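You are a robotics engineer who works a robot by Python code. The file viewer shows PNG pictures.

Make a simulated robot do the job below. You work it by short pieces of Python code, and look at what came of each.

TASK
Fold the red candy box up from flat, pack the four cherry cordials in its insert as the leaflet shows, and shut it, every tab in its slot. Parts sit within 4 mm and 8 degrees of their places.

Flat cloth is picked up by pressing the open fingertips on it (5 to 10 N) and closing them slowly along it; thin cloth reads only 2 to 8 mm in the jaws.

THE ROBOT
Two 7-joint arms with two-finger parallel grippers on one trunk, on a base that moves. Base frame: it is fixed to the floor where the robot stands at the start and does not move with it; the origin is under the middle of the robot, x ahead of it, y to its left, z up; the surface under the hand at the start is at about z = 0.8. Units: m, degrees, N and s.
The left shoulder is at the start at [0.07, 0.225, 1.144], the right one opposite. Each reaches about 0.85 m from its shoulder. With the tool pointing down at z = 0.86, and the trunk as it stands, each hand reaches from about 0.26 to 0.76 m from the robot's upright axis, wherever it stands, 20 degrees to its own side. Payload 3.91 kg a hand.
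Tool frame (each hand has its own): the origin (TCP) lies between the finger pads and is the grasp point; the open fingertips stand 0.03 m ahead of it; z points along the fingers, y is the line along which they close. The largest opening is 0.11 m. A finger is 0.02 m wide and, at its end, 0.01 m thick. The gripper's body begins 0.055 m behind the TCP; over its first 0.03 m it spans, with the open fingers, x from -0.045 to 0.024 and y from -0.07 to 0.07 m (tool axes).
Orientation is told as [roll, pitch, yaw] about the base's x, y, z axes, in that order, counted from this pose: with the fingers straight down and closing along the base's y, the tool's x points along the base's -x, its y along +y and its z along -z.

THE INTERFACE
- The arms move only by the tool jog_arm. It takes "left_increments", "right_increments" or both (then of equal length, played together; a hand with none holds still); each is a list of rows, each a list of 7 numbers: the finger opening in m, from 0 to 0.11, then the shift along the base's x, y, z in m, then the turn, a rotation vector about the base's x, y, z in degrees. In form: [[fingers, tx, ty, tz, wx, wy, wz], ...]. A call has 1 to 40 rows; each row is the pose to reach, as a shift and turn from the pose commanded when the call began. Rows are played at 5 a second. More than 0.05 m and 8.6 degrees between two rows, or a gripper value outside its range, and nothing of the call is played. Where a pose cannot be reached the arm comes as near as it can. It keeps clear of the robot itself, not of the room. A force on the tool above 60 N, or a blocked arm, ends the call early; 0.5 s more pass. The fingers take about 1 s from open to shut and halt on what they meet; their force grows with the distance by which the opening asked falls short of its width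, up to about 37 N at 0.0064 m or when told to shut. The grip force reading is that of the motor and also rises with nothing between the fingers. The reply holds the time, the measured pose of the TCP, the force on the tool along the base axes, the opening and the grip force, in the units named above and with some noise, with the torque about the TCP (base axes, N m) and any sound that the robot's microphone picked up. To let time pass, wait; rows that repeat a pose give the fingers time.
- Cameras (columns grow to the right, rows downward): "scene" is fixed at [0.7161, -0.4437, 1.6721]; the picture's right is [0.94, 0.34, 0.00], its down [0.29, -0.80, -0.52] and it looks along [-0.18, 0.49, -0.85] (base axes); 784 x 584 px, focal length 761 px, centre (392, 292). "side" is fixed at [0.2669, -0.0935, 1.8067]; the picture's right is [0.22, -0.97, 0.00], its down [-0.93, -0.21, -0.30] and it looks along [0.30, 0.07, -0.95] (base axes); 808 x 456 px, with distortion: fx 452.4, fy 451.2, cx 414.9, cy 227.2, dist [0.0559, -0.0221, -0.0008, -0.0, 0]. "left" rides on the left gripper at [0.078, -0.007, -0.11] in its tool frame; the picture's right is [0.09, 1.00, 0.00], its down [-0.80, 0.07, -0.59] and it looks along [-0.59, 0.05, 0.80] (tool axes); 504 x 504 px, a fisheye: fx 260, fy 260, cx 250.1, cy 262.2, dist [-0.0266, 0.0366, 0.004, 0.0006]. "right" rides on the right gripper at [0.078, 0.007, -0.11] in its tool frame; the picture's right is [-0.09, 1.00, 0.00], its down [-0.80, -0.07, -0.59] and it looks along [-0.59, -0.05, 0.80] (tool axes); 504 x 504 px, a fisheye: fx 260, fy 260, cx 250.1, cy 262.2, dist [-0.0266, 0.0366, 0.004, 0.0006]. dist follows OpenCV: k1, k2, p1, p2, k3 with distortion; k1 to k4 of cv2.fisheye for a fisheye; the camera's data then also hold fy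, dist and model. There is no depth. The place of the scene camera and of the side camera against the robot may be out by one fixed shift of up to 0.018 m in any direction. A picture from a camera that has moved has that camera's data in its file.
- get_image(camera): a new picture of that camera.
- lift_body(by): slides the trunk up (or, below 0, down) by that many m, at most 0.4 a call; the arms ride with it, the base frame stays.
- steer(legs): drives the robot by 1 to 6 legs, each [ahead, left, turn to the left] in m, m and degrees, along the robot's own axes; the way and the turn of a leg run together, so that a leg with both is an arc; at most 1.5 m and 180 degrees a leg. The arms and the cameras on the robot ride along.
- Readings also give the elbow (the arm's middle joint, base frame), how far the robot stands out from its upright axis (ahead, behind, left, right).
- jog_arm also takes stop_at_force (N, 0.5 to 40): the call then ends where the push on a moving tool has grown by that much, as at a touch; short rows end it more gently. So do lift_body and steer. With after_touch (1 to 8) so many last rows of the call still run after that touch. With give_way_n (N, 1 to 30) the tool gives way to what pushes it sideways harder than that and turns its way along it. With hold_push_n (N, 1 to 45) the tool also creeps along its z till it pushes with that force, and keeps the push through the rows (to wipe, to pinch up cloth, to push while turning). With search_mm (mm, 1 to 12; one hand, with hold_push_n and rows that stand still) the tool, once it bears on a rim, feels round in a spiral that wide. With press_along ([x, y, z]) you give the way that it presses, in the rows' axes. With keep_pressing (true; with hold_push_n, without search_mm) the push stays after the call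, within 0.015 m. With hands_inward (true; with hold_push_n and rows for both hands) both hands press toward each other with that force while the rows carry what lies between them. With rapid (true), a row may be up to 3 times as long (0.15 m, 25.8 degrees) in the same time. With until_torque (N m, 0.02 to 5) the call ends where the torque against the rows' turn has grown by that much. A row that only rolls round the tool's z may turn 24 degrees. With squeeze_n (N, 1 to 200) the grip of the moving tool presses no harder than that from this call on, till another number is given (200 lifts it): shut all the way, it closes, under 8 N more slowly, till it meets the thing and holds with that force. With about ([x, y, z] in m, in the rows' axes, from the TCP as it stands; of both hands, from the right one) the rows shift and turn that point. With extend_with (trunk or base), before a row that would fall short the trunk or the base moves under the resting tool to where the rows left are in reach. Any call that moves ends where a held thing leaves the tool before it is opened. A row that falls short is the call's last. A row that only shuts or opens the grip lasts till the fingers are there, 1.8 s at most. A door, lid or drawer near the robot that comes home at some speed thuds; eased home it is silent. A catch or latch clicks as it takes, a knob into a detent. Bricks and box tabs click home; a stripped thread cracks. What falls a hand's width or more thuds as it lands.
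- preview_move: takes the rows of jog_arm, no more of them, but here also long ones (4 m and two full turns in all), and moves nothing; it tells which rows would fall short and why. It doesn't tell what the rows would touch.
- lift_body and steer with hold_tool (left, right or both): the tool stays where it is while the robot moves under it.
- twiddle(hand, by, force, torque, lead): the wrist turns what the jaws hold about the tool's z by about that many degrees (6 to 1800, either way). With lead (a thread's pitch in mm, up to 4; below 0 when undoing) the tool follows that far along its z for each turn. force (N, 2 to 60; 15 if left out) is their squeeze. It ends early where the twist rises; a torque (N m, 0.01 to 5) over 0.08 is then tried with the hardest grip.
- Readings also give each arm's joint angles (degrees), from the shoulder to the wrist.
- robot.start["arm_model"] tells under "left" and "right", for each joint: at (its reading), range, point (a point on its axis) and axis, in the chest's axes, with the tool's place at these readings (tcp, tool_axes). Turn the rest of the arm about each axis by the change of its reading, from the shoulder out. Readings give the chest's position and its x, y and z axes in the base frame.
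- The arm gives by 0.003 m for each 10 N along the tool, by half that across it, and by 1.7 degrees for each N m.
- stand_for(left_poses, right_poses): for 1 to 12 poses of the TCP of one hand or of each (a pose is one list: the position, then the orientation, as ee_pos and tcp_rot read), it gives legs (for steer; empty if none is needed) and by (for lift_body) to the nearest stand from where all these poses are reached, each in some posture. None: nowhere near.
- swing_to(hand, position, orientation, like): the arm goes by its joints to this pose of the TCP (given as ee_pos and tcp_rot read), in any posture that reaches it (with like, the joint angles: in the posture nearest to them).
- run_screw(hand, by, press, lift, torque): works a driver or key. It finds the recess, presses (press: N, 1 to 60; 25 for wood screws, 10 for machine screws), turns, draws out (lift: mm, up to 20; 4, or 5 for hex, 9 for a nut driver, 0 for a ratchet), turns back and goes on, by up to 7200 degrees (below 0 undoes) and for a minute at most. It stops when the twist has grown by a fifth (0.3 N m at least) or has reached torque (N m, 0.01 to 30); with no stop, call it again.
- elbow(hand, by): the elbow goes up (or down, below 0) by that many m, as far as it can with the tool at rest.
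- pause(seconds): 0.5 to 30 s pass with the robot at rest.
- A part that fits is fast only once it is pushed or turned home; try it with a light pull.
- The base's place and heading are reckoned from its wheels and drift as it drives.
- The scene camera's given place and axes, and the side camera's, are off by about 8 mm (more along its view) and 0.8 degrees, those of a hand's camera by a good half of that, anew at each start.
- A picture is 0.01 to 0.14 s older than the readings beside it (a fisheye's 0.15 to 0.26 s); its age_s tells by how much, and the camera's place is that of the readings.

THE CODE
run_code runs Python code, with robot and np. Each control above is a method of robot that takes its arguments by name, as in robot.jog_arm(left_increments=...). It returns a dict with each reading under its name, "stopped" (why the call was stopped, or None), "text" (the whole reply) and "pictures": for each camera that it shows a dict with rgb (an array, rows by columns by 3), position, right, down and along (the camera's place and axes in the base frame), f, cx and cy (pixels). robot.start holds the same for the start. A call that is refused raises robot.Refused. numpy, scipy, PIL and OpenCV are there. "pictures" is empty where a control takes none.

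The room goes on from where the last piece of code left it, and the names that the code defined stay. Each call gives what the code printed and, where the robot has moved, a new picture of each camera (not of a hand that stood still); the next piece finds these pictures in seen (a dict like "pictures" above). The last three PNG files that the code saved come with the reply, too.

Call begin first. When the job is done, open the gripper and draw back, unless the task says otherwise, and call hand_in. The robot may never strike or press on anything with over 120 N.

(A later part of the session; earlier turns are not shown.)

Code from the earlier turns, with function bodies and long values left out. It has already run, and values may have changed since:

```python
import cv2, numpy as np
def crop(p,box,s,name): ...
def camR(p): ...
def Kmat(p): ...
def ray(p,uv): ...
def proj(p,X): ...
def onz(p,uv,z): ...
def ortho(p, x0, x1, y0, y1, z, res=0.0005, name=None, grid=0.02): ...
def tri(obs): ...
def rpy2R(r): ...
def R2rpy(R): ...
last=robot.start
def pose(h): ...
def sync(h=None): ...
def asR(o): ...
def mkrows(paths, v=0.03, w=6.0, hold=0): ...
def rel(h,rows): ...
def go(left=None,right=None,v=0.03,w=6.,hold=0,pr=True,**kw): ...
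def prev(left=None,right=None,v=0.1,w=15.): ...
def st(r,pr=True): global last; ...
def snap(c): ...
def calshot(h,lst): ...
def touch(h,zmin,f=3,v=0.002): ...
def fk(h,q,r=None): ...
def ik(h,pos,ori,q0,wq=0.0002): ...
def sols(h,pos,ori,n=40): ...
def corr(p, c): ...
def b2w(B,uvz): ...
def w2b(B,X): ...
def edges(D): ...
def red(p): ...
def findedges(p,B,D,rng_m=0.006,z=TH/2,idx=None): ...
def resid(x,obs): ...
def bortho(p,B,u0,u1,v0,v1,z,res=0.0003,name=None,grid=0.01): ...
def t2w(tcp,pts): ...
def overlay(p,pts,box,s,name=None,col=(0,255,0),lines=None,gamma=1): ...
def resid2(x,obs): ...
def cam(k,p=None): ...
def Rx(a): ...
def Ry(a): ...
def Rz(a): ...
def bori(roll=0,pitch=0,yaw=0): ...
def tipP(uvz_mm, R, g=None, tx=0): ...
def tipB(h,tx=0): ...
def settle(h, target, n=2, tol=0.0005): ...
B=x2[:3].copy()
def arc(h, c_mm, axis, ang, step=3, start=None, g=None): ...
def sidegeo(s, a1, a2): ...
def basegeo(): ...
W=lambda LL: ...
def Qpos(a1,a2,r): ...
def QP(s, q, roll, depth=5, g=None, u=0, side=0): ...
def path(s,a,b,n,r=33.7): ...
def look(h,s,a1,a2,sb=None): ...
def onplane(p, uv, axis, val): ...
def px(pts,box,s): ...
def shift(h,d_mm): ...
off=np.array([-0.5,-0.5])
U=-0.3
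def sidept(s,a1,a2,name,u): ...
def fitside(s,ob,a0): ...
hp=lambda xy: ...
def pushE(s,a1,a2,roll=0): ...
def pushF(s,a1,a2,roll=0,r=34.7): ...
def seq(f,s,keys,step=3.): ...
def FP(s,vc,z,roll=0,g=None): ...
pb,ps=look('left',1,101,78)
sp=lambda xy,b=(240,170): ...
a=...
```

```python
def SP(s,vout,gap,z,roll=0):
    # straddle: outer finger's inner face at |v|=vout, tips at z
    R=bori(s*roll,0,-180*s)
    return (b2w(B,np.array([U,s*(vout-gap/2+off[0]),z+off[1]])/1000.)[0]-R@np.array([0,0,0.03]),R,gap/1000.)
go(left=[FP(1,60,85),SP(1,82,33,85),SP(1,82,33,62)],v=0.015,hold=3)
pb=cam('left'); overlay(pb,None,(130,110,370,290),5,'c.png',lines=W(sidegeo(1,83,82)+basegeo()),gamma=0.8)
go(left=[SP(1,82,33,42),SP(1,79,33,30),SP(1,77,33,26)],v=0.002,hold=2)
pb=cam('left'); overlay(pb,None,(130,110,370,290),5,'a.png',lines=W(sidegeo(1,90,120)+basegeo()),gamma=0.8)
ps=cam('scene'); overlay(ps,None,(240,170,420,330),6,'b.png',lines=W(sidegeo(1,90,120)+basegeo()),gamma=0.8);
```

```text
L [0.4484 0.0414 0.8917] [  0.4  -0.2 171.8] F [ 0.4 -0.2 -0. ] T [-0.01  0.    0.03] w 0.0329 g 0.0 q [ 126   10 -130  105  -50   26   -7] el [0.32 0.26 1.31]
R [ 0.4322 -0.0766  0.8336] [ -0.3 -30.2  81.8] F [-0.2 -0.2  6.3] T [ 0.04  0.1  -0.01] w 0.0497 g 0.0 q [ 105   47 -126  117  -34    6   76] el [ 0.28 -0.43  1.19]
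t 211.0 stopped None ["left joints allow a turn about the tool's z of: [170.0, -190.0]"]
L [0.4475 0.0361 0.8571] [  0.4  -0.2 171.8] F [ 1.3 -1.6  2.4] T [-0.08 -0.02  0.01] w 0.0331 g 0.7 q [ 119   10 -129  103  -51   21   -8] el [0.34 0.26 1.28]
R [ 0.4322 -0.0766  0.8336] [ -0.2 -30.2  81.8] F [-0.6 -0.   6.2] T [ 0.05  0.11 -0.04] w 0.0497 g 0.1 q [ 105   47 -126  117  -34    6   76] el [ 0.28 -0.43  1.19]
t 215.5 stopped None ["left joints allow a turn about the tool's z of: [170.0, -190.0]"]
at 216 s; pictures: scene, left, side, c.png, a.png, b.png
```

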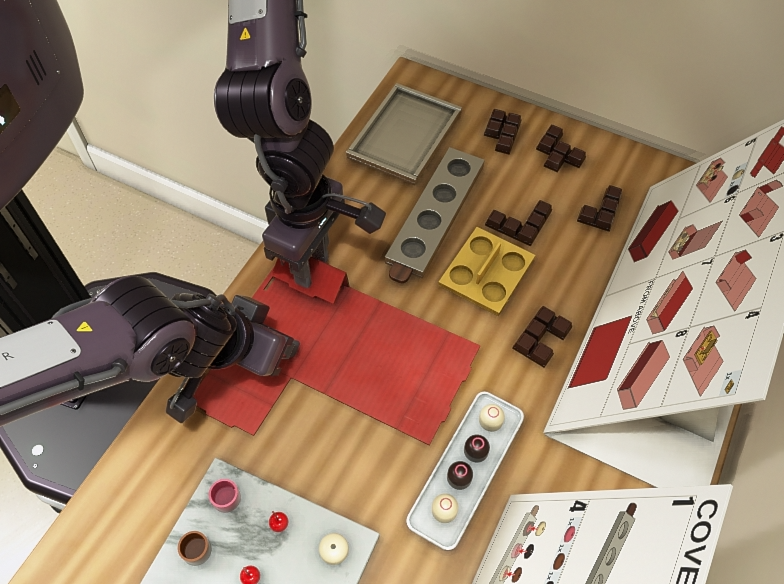

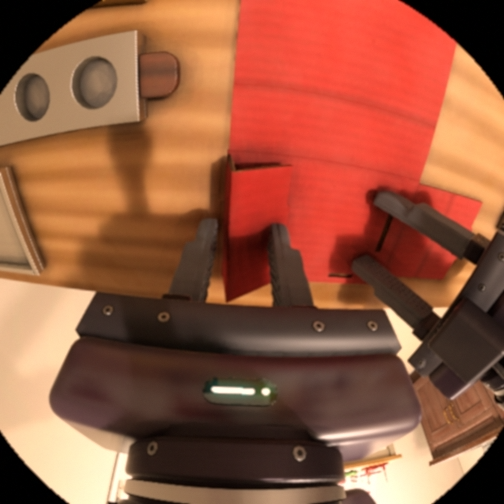

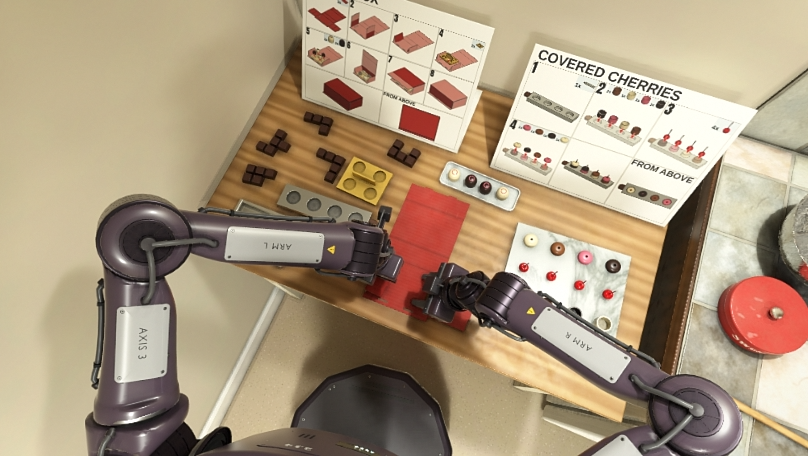

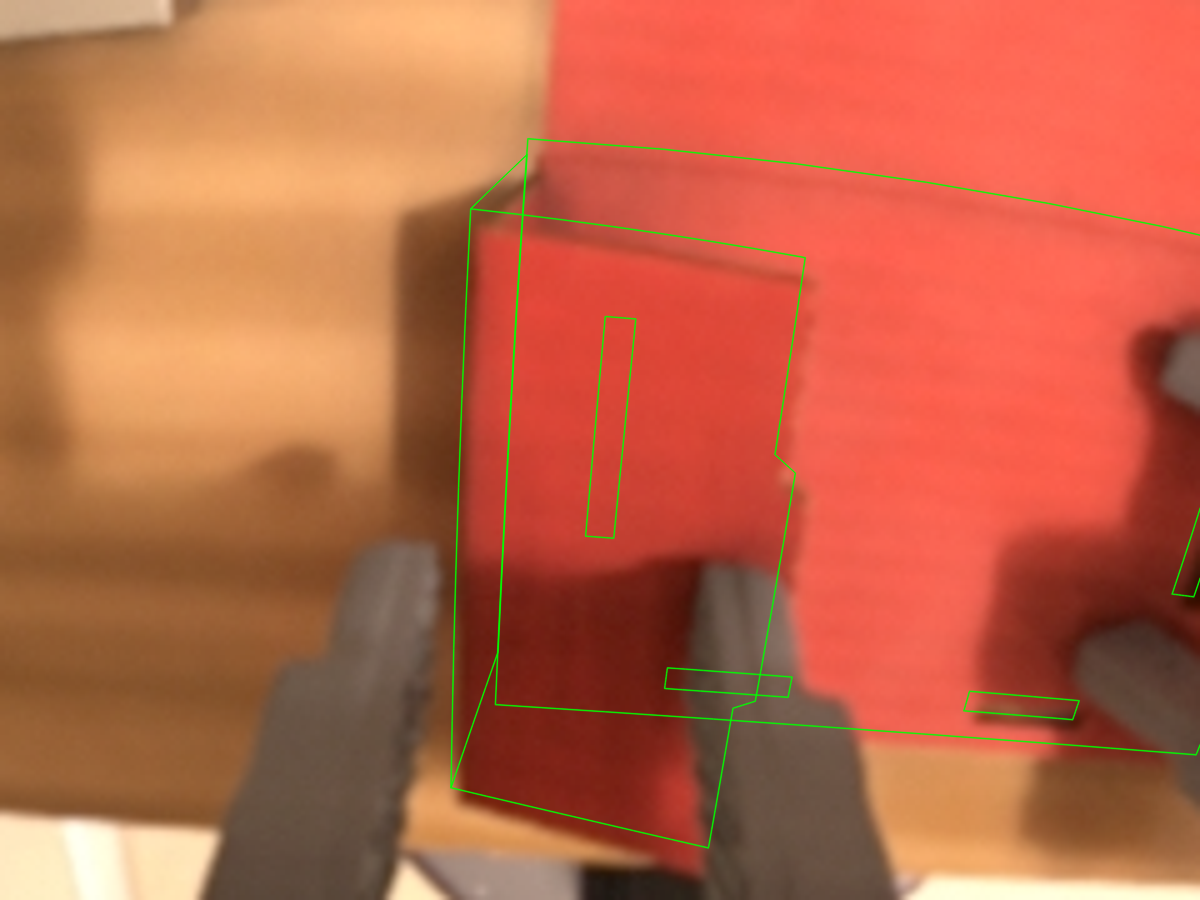

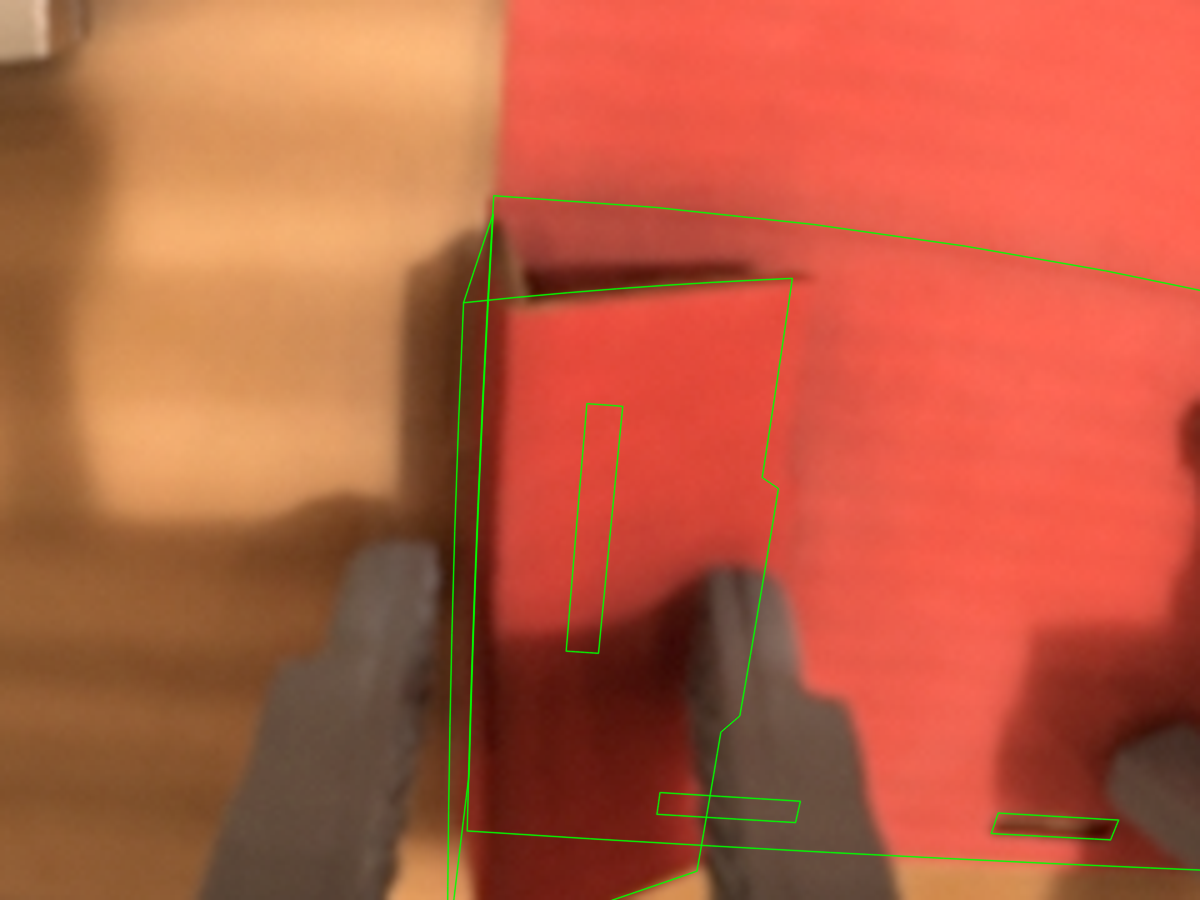

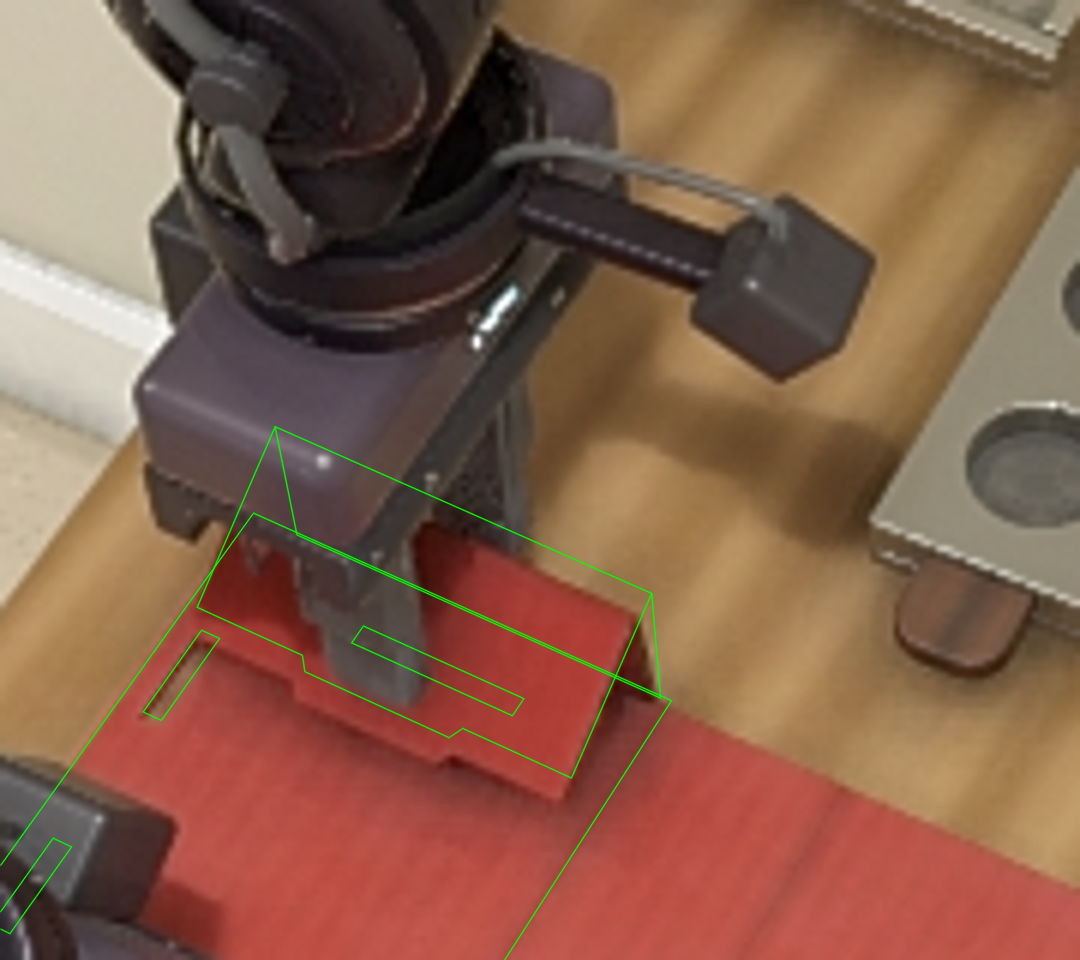

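```python
def squeeze_step(h,s,vout,gap,z,pr=True):
    t=SP(s,vout,gap,z)
    go(**{h:[(t[0],t[1],None)]},v=0.0015,pr=False)
    return go(**{h:[(None,None,t[2])]},hold=4,pr=pr)
squeeze_step('left',1,76.5,27,19)
squeeze_step('left',1,75.5,21.5,14)
pb=cam('left'); overlay(pb,None,(130,110,370,290),5,'a.png',lines=W(sidegeo(1,90,147)+basegeo()),gamma=0.8)
ps=cam('scene'); overlay(ps,None,(240,170,420,330),6,'b.png',lines=W(sidegeo(1,90,147)+basegeo()),gamma=0.8);
```

```text
L [0.4469 0.0386 0.852 ] [  0.2   0.1 171.7] F [-0.5 -1.2  1.6] T [-0.02  0.03  0.01] w 0.0273 g 0.2 q [ 118   10 -130  103  -51   20   -8] el [0.34 0.26 1.27]
R [ 0.4322 -0.0766  0.8336] [ -0.3 -30.2  81.8] F [0.1 0.  6. ] T [0.04 0.1  0.04] w 0.0497 g 0.1 q [ 105   47 -126  117  -34    6   76] el [ 0.28 -0.43  1.19]
t 218.2 stopped None ["left joints allow a turn about the tool's z of: [170.0, -190.0]"]
L [0.447  0.0415 0.8451] [  0.2   0.  171.7] F [-0.6 -0.5  1.2] T [-0.02  0.05  0.02] w 0.0222 g 1.9 q [ 118   10 -130  103  -50   19   -8] el [0.34 0.26 1.27]
R [ 0.4322 -0.0765  0.8336] [ -0.3 -30.2  81.8] F [-0.3 -0.2  6. ] T [0.04 0.1  0.  ] w 0.0497 g 0.1 q [ 105   47 -126  117  -34    6   76] el [ 0.28 -0.43  1.19]
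t 220.7 stopped None ["left joints allow a turn about the tool's z of: [170.0, -190.0]"]
at 221 s; pictures: scene, left, side, a.png, b.png
```

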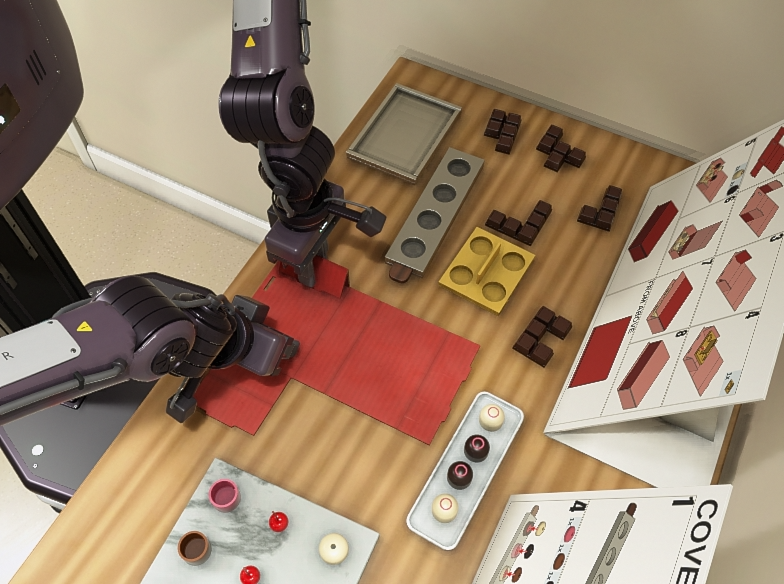

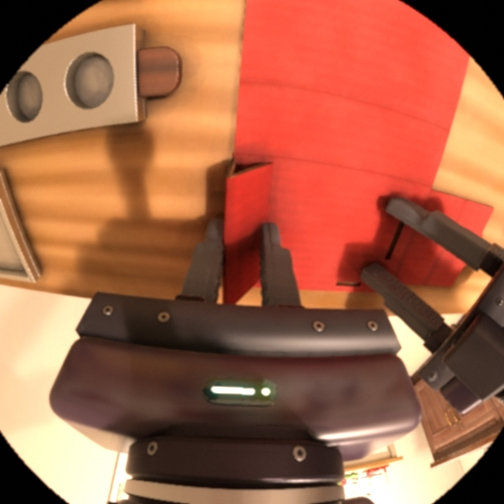

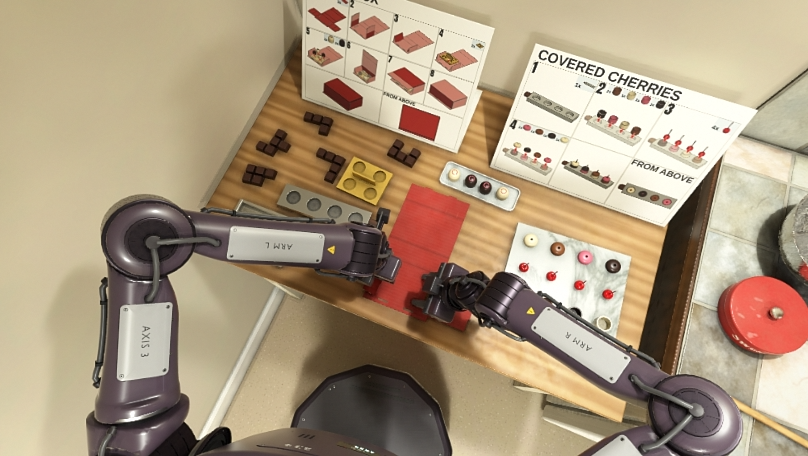

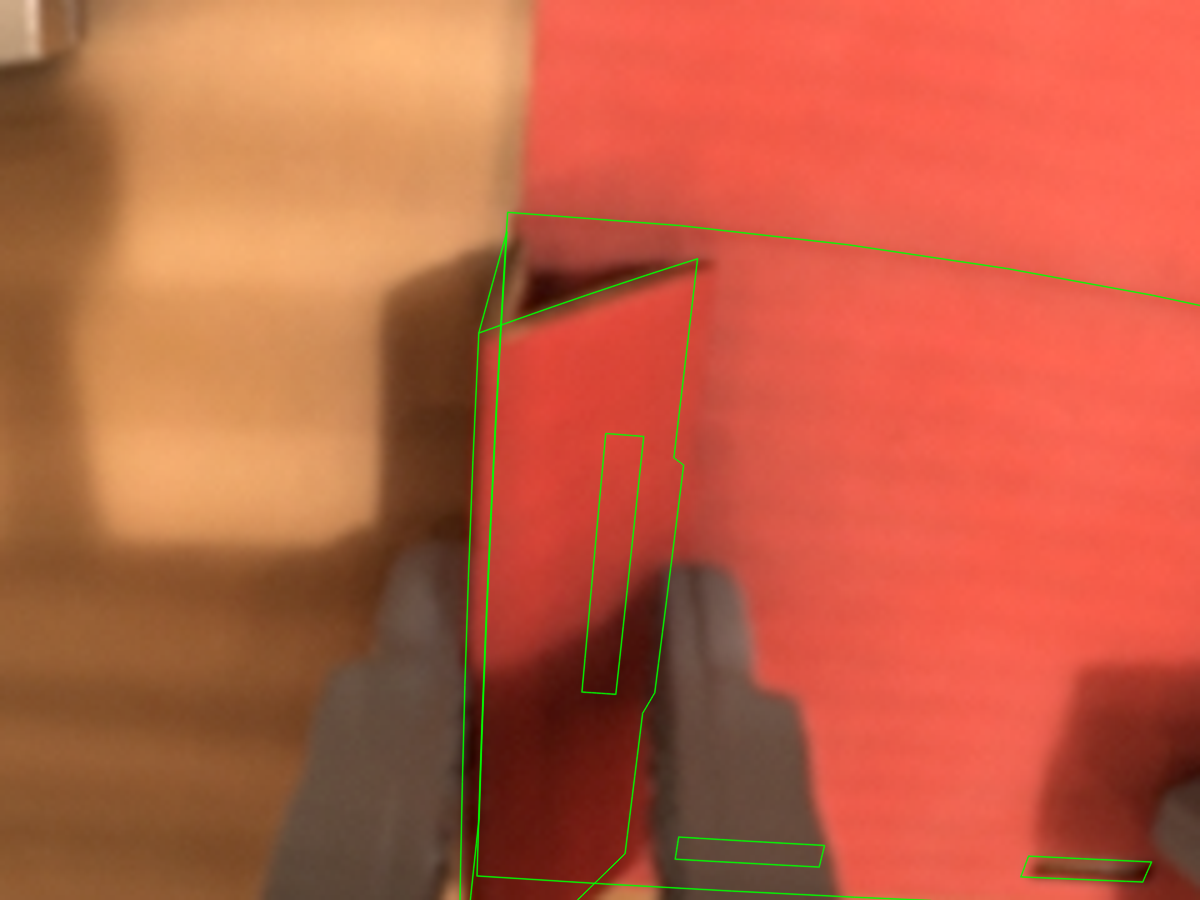

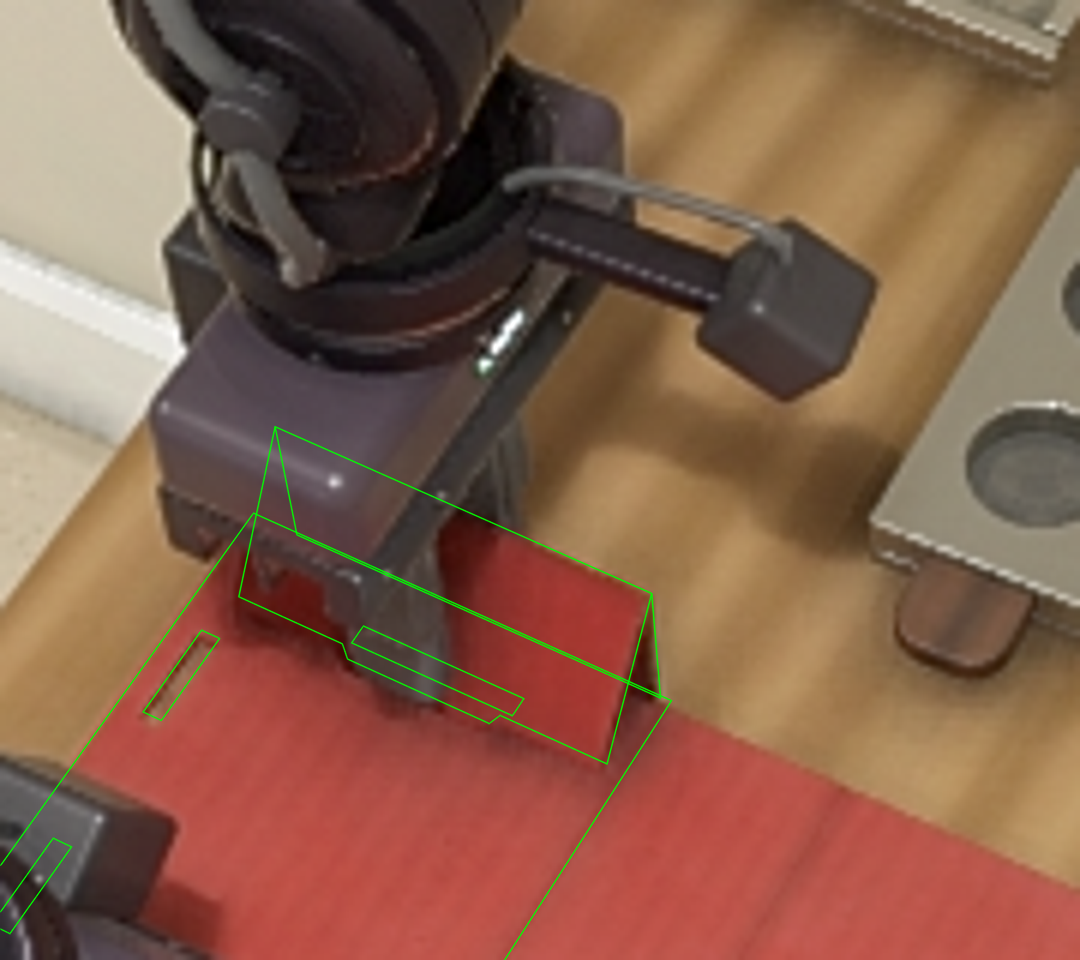

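```python
t=SP(1,75,16,11)
go(left=[(t[0],t[1],None)],v=0.0015,hold=1)
go(left=[(None,None,0.016)],hold=4)
pb=cam('left'); overlay(pb,None,(130,110,370,290),5,'a.png',lines=W(sidegeo(1,90,158)+basegeo()),gamma=0.8)
ps=cam('scene'); overlay(ps,None,(270,220,390,320),9,'b.png',gamma=0.7);
```

```text
L [0.4478 0.043  0.8426] [  0.4   0.3 171.7] F [-0.7 -2.8  3.8] T [-0.11  0.02 -0.03] w 0.0219 g 0.8 q [ 116   12 -128  103  -52   18  -10] el [0.34 0.27 1.26]
R [ 0.4322 -0.0766  0.8337] [ -0.2 -30.3  81.9] F [-0.5 -0.8  5.1] T [0.08 0.06 0.  ] w 0.0497 g 0.1 q [ 105   47 -126  117  -34    6   76] el [ 0.28 -0.43  1.19]
t 221.6 stopped None ["left joints allow a turn about the tool's z of: [170.0, -190.0]"]
L [0.448  0.0448 0.8431] [  1.1  -0.1 171.7] F [-1.3 -0.4  3.9] T [-0.5   0.04 -0.02] w 0.0191 g 20.2 q [ 116   12 -129  103  -52   18  -10] el [0.34 0.27 1.26]
R [ 0.4323 -0.0764  0.8337] [ -0.2 -30.3  81.7] F [ 0.2 -0.2  5.9] T [ 0.02  0.08 -0.04] w 0.0497 g 0.0 q [ 105   47 -126  117  -34    6   76] el [ 0.28 -0.43  1.19]
t 223.2 stopped None ["left joints allow a turn about the tool's z of: [170.0, -190.0]"]
at 223 s; pictures: scene, side, a.png, b.png
```

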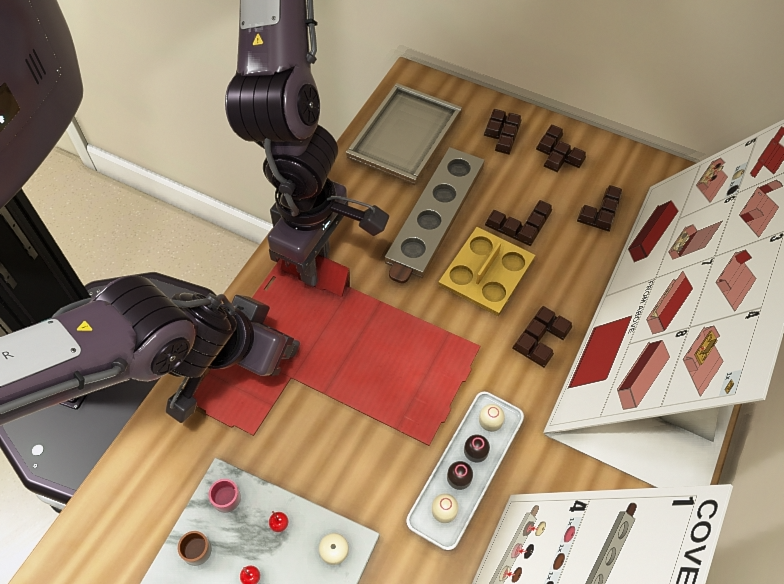

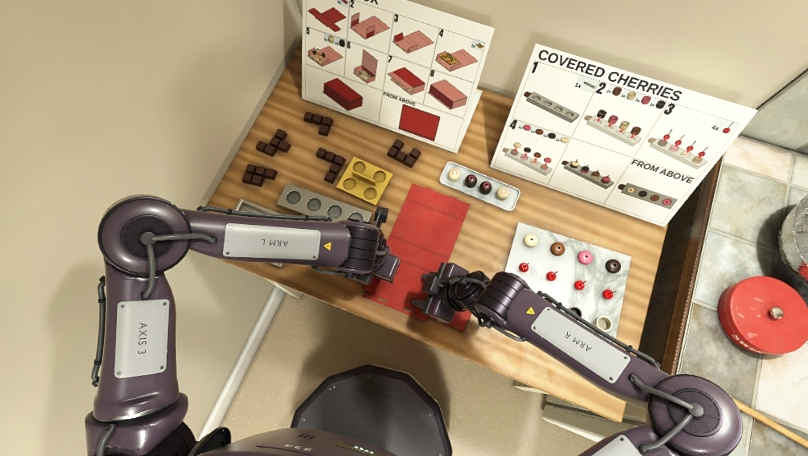

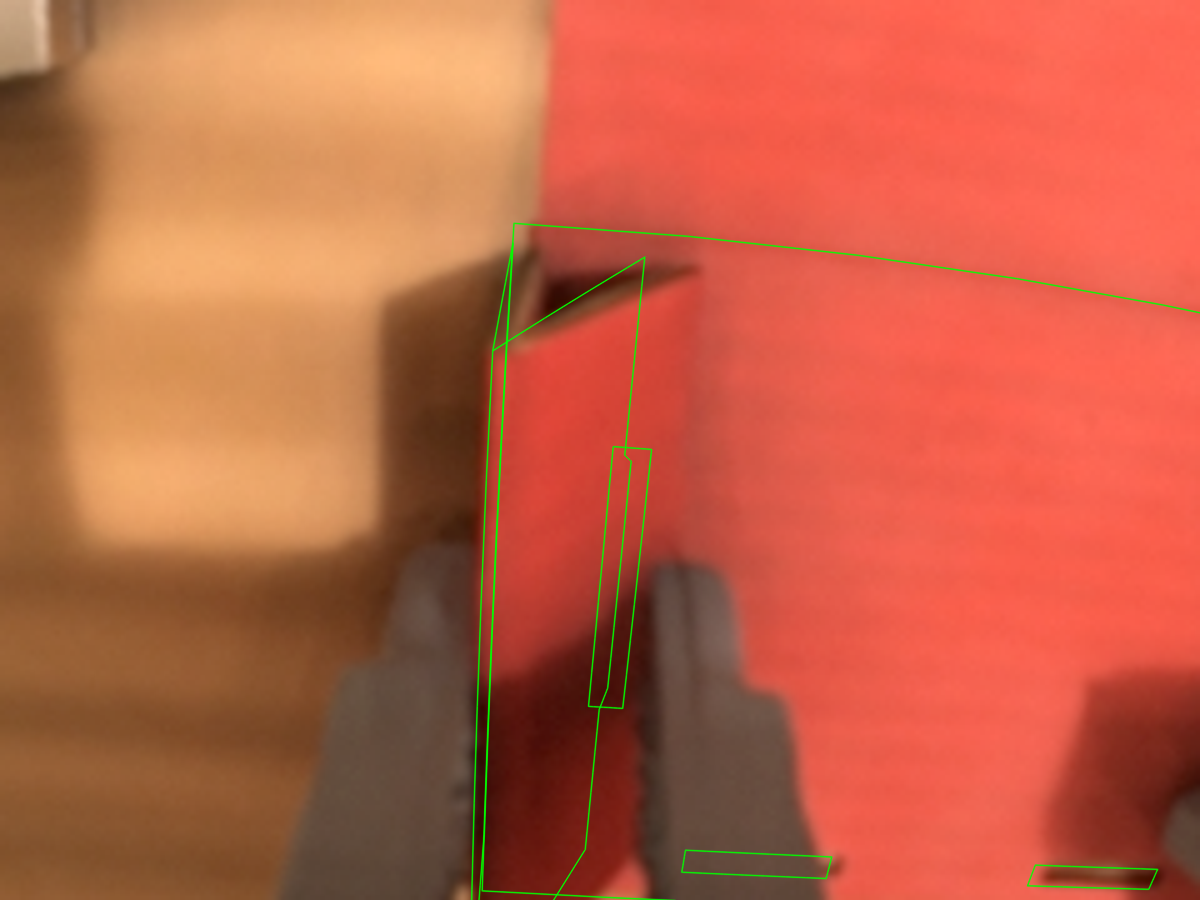

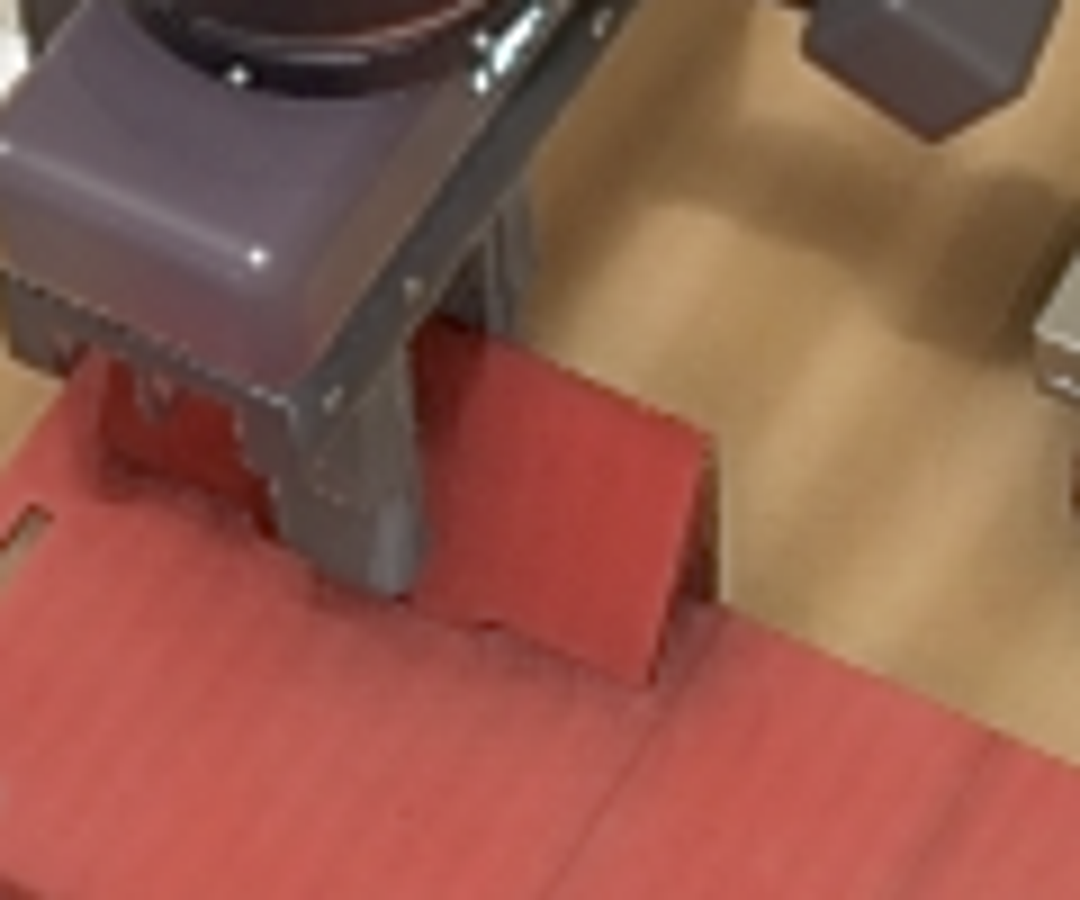

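```python
go(left=[(None,None,0.020)],hold=3)
go(left=[shift('left',(0,4.5,0))],v=0.00075,hold=2)
pb=cam('left'); overlay(pb,None,(130,110,370,290),5,'a.png',lines=W(sidegeo(1,85,157)+basegeo()),gamma=0.8)
ps=cam('scene'); overlay(ps,None,(270,220,390,320),9,'b.png',gamma=0.7);
```

```text
L [0.4488 0.0444 0.8422] [  2.   -0.1 171.5] F [-0.2  0.3  0.7] T [-0.14 -0.01 -0.01] w 0.0187 g 5.1 q [ 116   13 -128  103  -51   18  -11] el [0.34 0.28 1.26]
R [ 0.4324 -0.0764  0.8337] [ -0.2 -30.3  81.7] F [ 0.  -0.2  6.2] T [ 0.04  0.06 -0.02] w 0.0497 g 0.0 q [ 105   47 -126  117  -34    6   76] el [ 0.28 -0.43  1.19]
t 225.5 stopped None ["left joints allow a turn about the tool's z of: [170.0, -190.0]"]
L [0.4486 0.0472 0.8412] [  0.    0.1 171.5] F [-0.5 -1.1  1.4] T [-0.07  0.03 -0.03] w 0.0205 g 0.9 q [ 116   12 -129  103  -53   17  -11] el [0.34 0.27 1.26]
R [ 0.4324 -0.0764  0.8337] [ -0.4 -30.4  81.8] F [-0.4  0.   5.9] T [ 0.06  0.09 -0.06] w 0.0497 g 0.0 q [ 105   47 -126  117  -34    6   76] el [ 0.28 -0.43  1.19]
t 227.2 stopped None ["left joints allow a turn about the tool's z of: [170.0, -190.0]"]
at 227 s; pictures: scene, left, side, a.png, b.png
```

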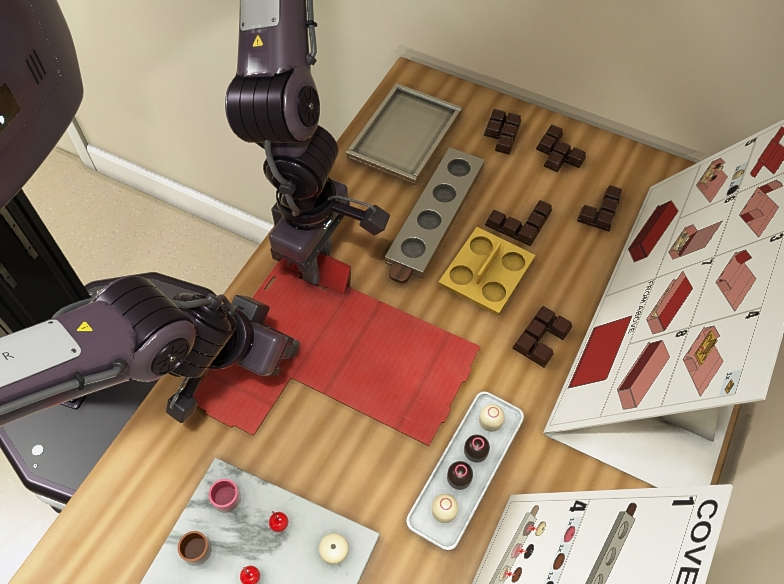

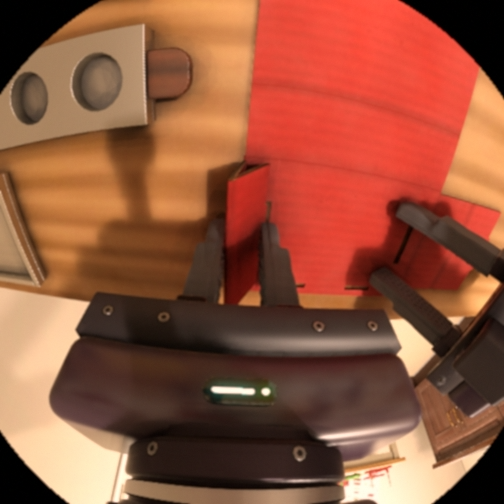

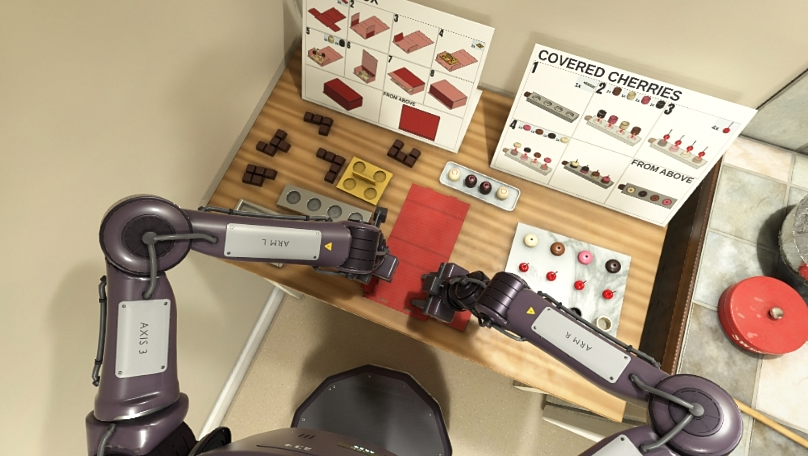

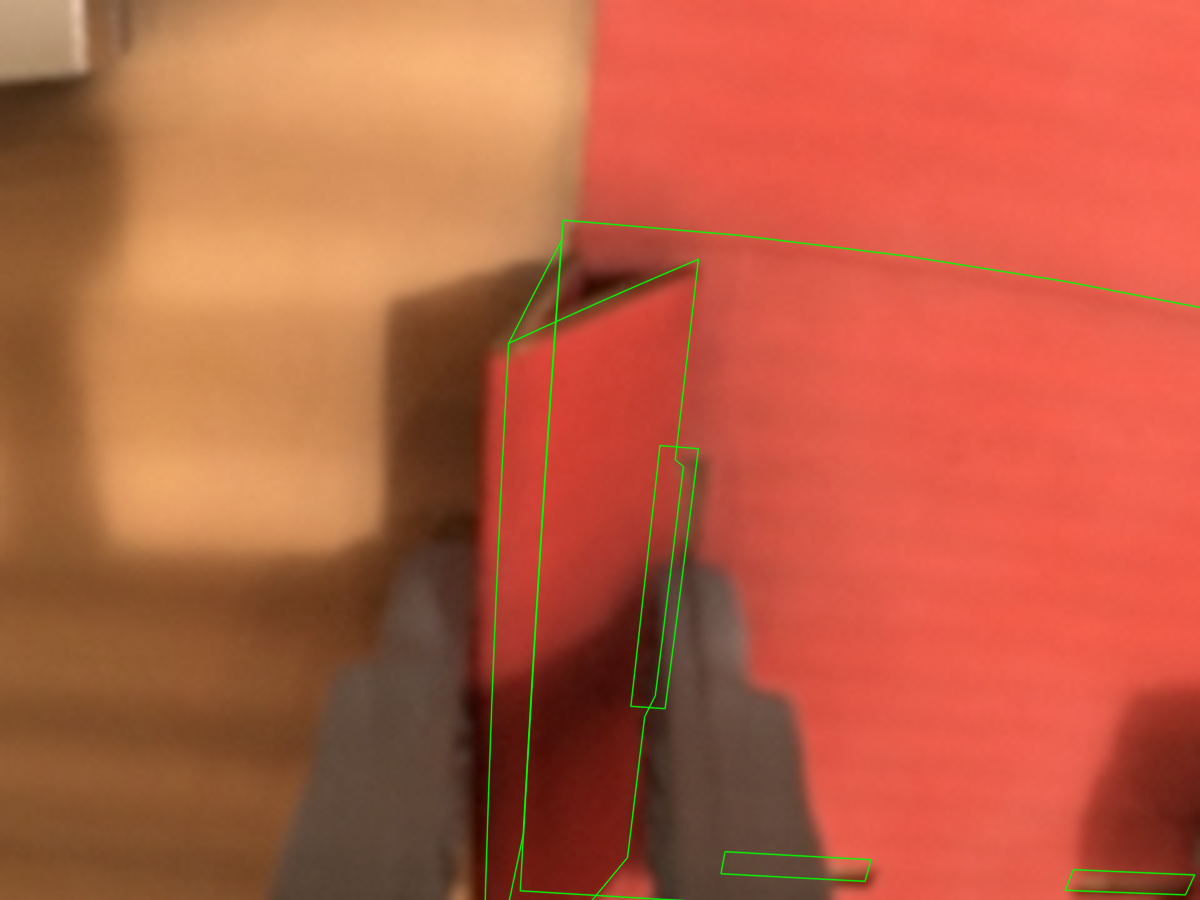

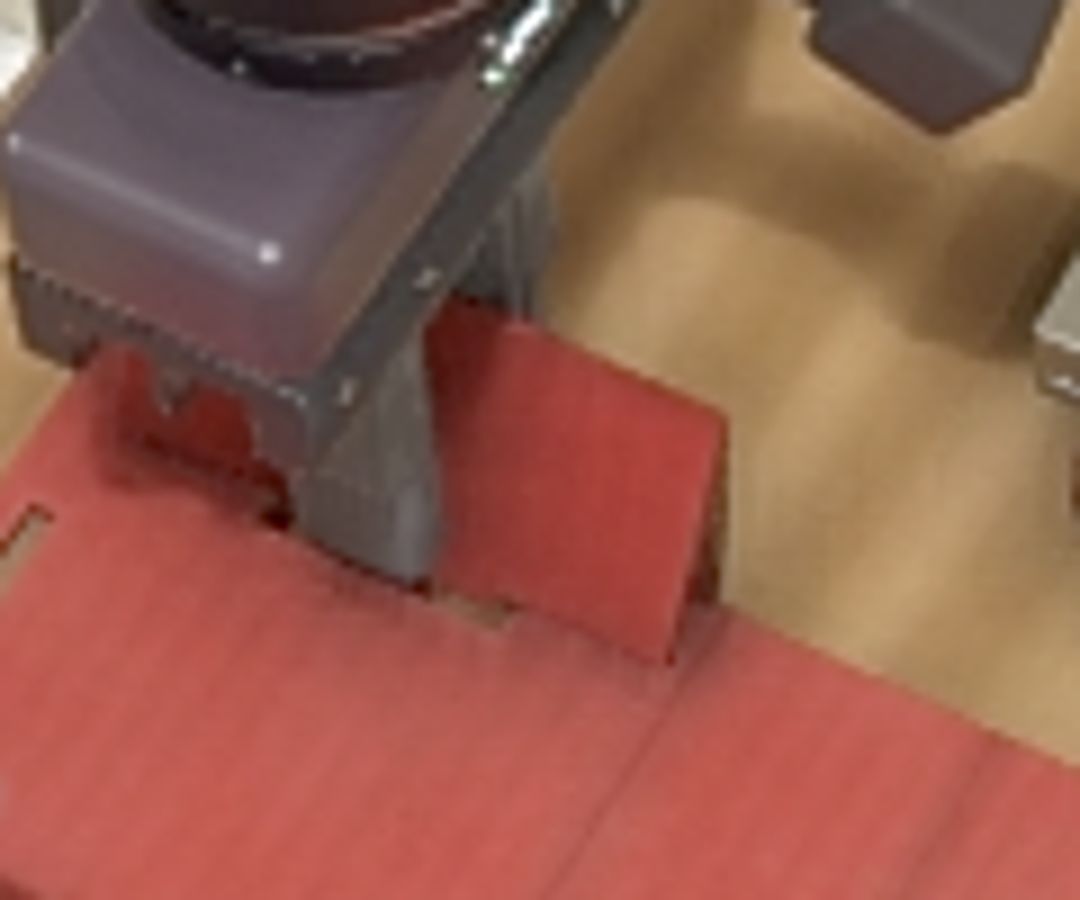

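```python
go(left=[(None,None,0.016)],hold=4,squeeze_n=10)
go(left=[shift('left',(0,-3,0))],v=0.0005,hold=3)
pb=cam('left'); overlay(pb,None,(130,110,370,290),5,'a.png',lines=W(sidegeo(1,89,158)+basegeo()),gamma=0.8)
ps=cam('scene'); overlay(ps,None,(270,220,390,320),9,'b.png',gamma=0.7); print(last['text'])
```

```text
L [0.4491 0.0473 0.841 ] [  0.9   0.  171.2] F [-1.1 -3.   1.3] T [-0.22  0.03  0.02] w 0.0164 g 6.4 q [ 116   13 -129  103  -52   18  -11] el [0.34 0.27 1.26]
R [ 0.4324 -0.0763  0.8336] [ -0.4 -30.5  81.7] F [0.5 1.1 6. ] T [ 0.11  0.08 -0.01] w 0.0497 g 0.0 q [ 105   47 -126  117  -34    6   76] el [ 0.28 -0.43  1.19]
t 228.8 stopped None ["left joints allow a turn about the tool's z of: [170.0, -190.0]", 'heard: click']
L [0.4485 0.045  0.8419] [  0.4   0.  171.5] F [ 0.4  1.4 -0.2] T [ 0.   -0.01  0.04] w 0.0189 g 0.0 q [ 116   12 -129  103  -52   17  -10] el [0.34 0.27 1.26]
R [ 0.432  -0.0764  0.8339] [ -0.2 -30.3  81.9] F [0.1 0.8 6. ] T [0.03 0.02 0.  ] w 0.0497 g 0.0 q [ 105   47 -125  117  -34    6   76] el [ 0.28 -0.43  1.19]
t 230.8 stopped stopped in row 8 (left hand): the held thing left the tool; the commanded pose is now the measured one ["left joints allow a turn about the tool's z of: [170.0, -190.0]", 'stopped in row 8 (left hand): the held thing left the tool; the commanded pose is now the measured one']
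t: 230.8
left_ee_pos: [0.4485, 0.045, 0.8419]
left_tcp_rot: [0.4, 0.0, 171.5]
left_ft_force: [-0.3, -0.6, -0.2]
left_mean force: [0.41, 1.38, -0.23]
left_torque: [0.0, -0.01, 0.04]
left_grip_width: 0.0189
left_grasp_force: 0.0
left_joint angles: [115.5, 12.2, -128.6, 102.9, -52.5, 17.3, -10.4]
left_elbow: [0.3439, 0.2749, 1.2609]
right_ee_pos: [0.432, -0.0764, 0.8339]
right_tcp_rot: [-0.2, -30.3, 81.9]
right_ft_force: [0.0, -0.3, 0.0]
right_mean force: [0.07, 0.82, 5.96]
right_torque: [0.03, 0.02, 0.0]
right_grip_width: 0.0497
right_grasp_force: 0.0
right_joint angles: [105.2, 47.0, -125.4, 117.0, -34.5, 6.2, 75.8]
right_elbow: [0.2816, -0.4339, 1.1895]
left joints allow a turn about the tool's z of: [170.0, -190.0]
trunk travel left (down, up): [-0.641, 0.299]
robot x, y, heading: [0.0018, -0.0042, -0.1]
stands out: [0.55, 0.265, 0.341, 0.511]
chest position: [0.0054, -0.0003, 1.1463]
chest axes: [[1.0, -0.0001, -0.0043], [0.0001, 1.0, 0.0009], [0.0043, -0.0009, 1.0]]
stopped in row 8 (left hand): the held thing left the tool; the commanded pose is now the measured one
at 231 s; pictures: scene, side, a.png, b.png
```

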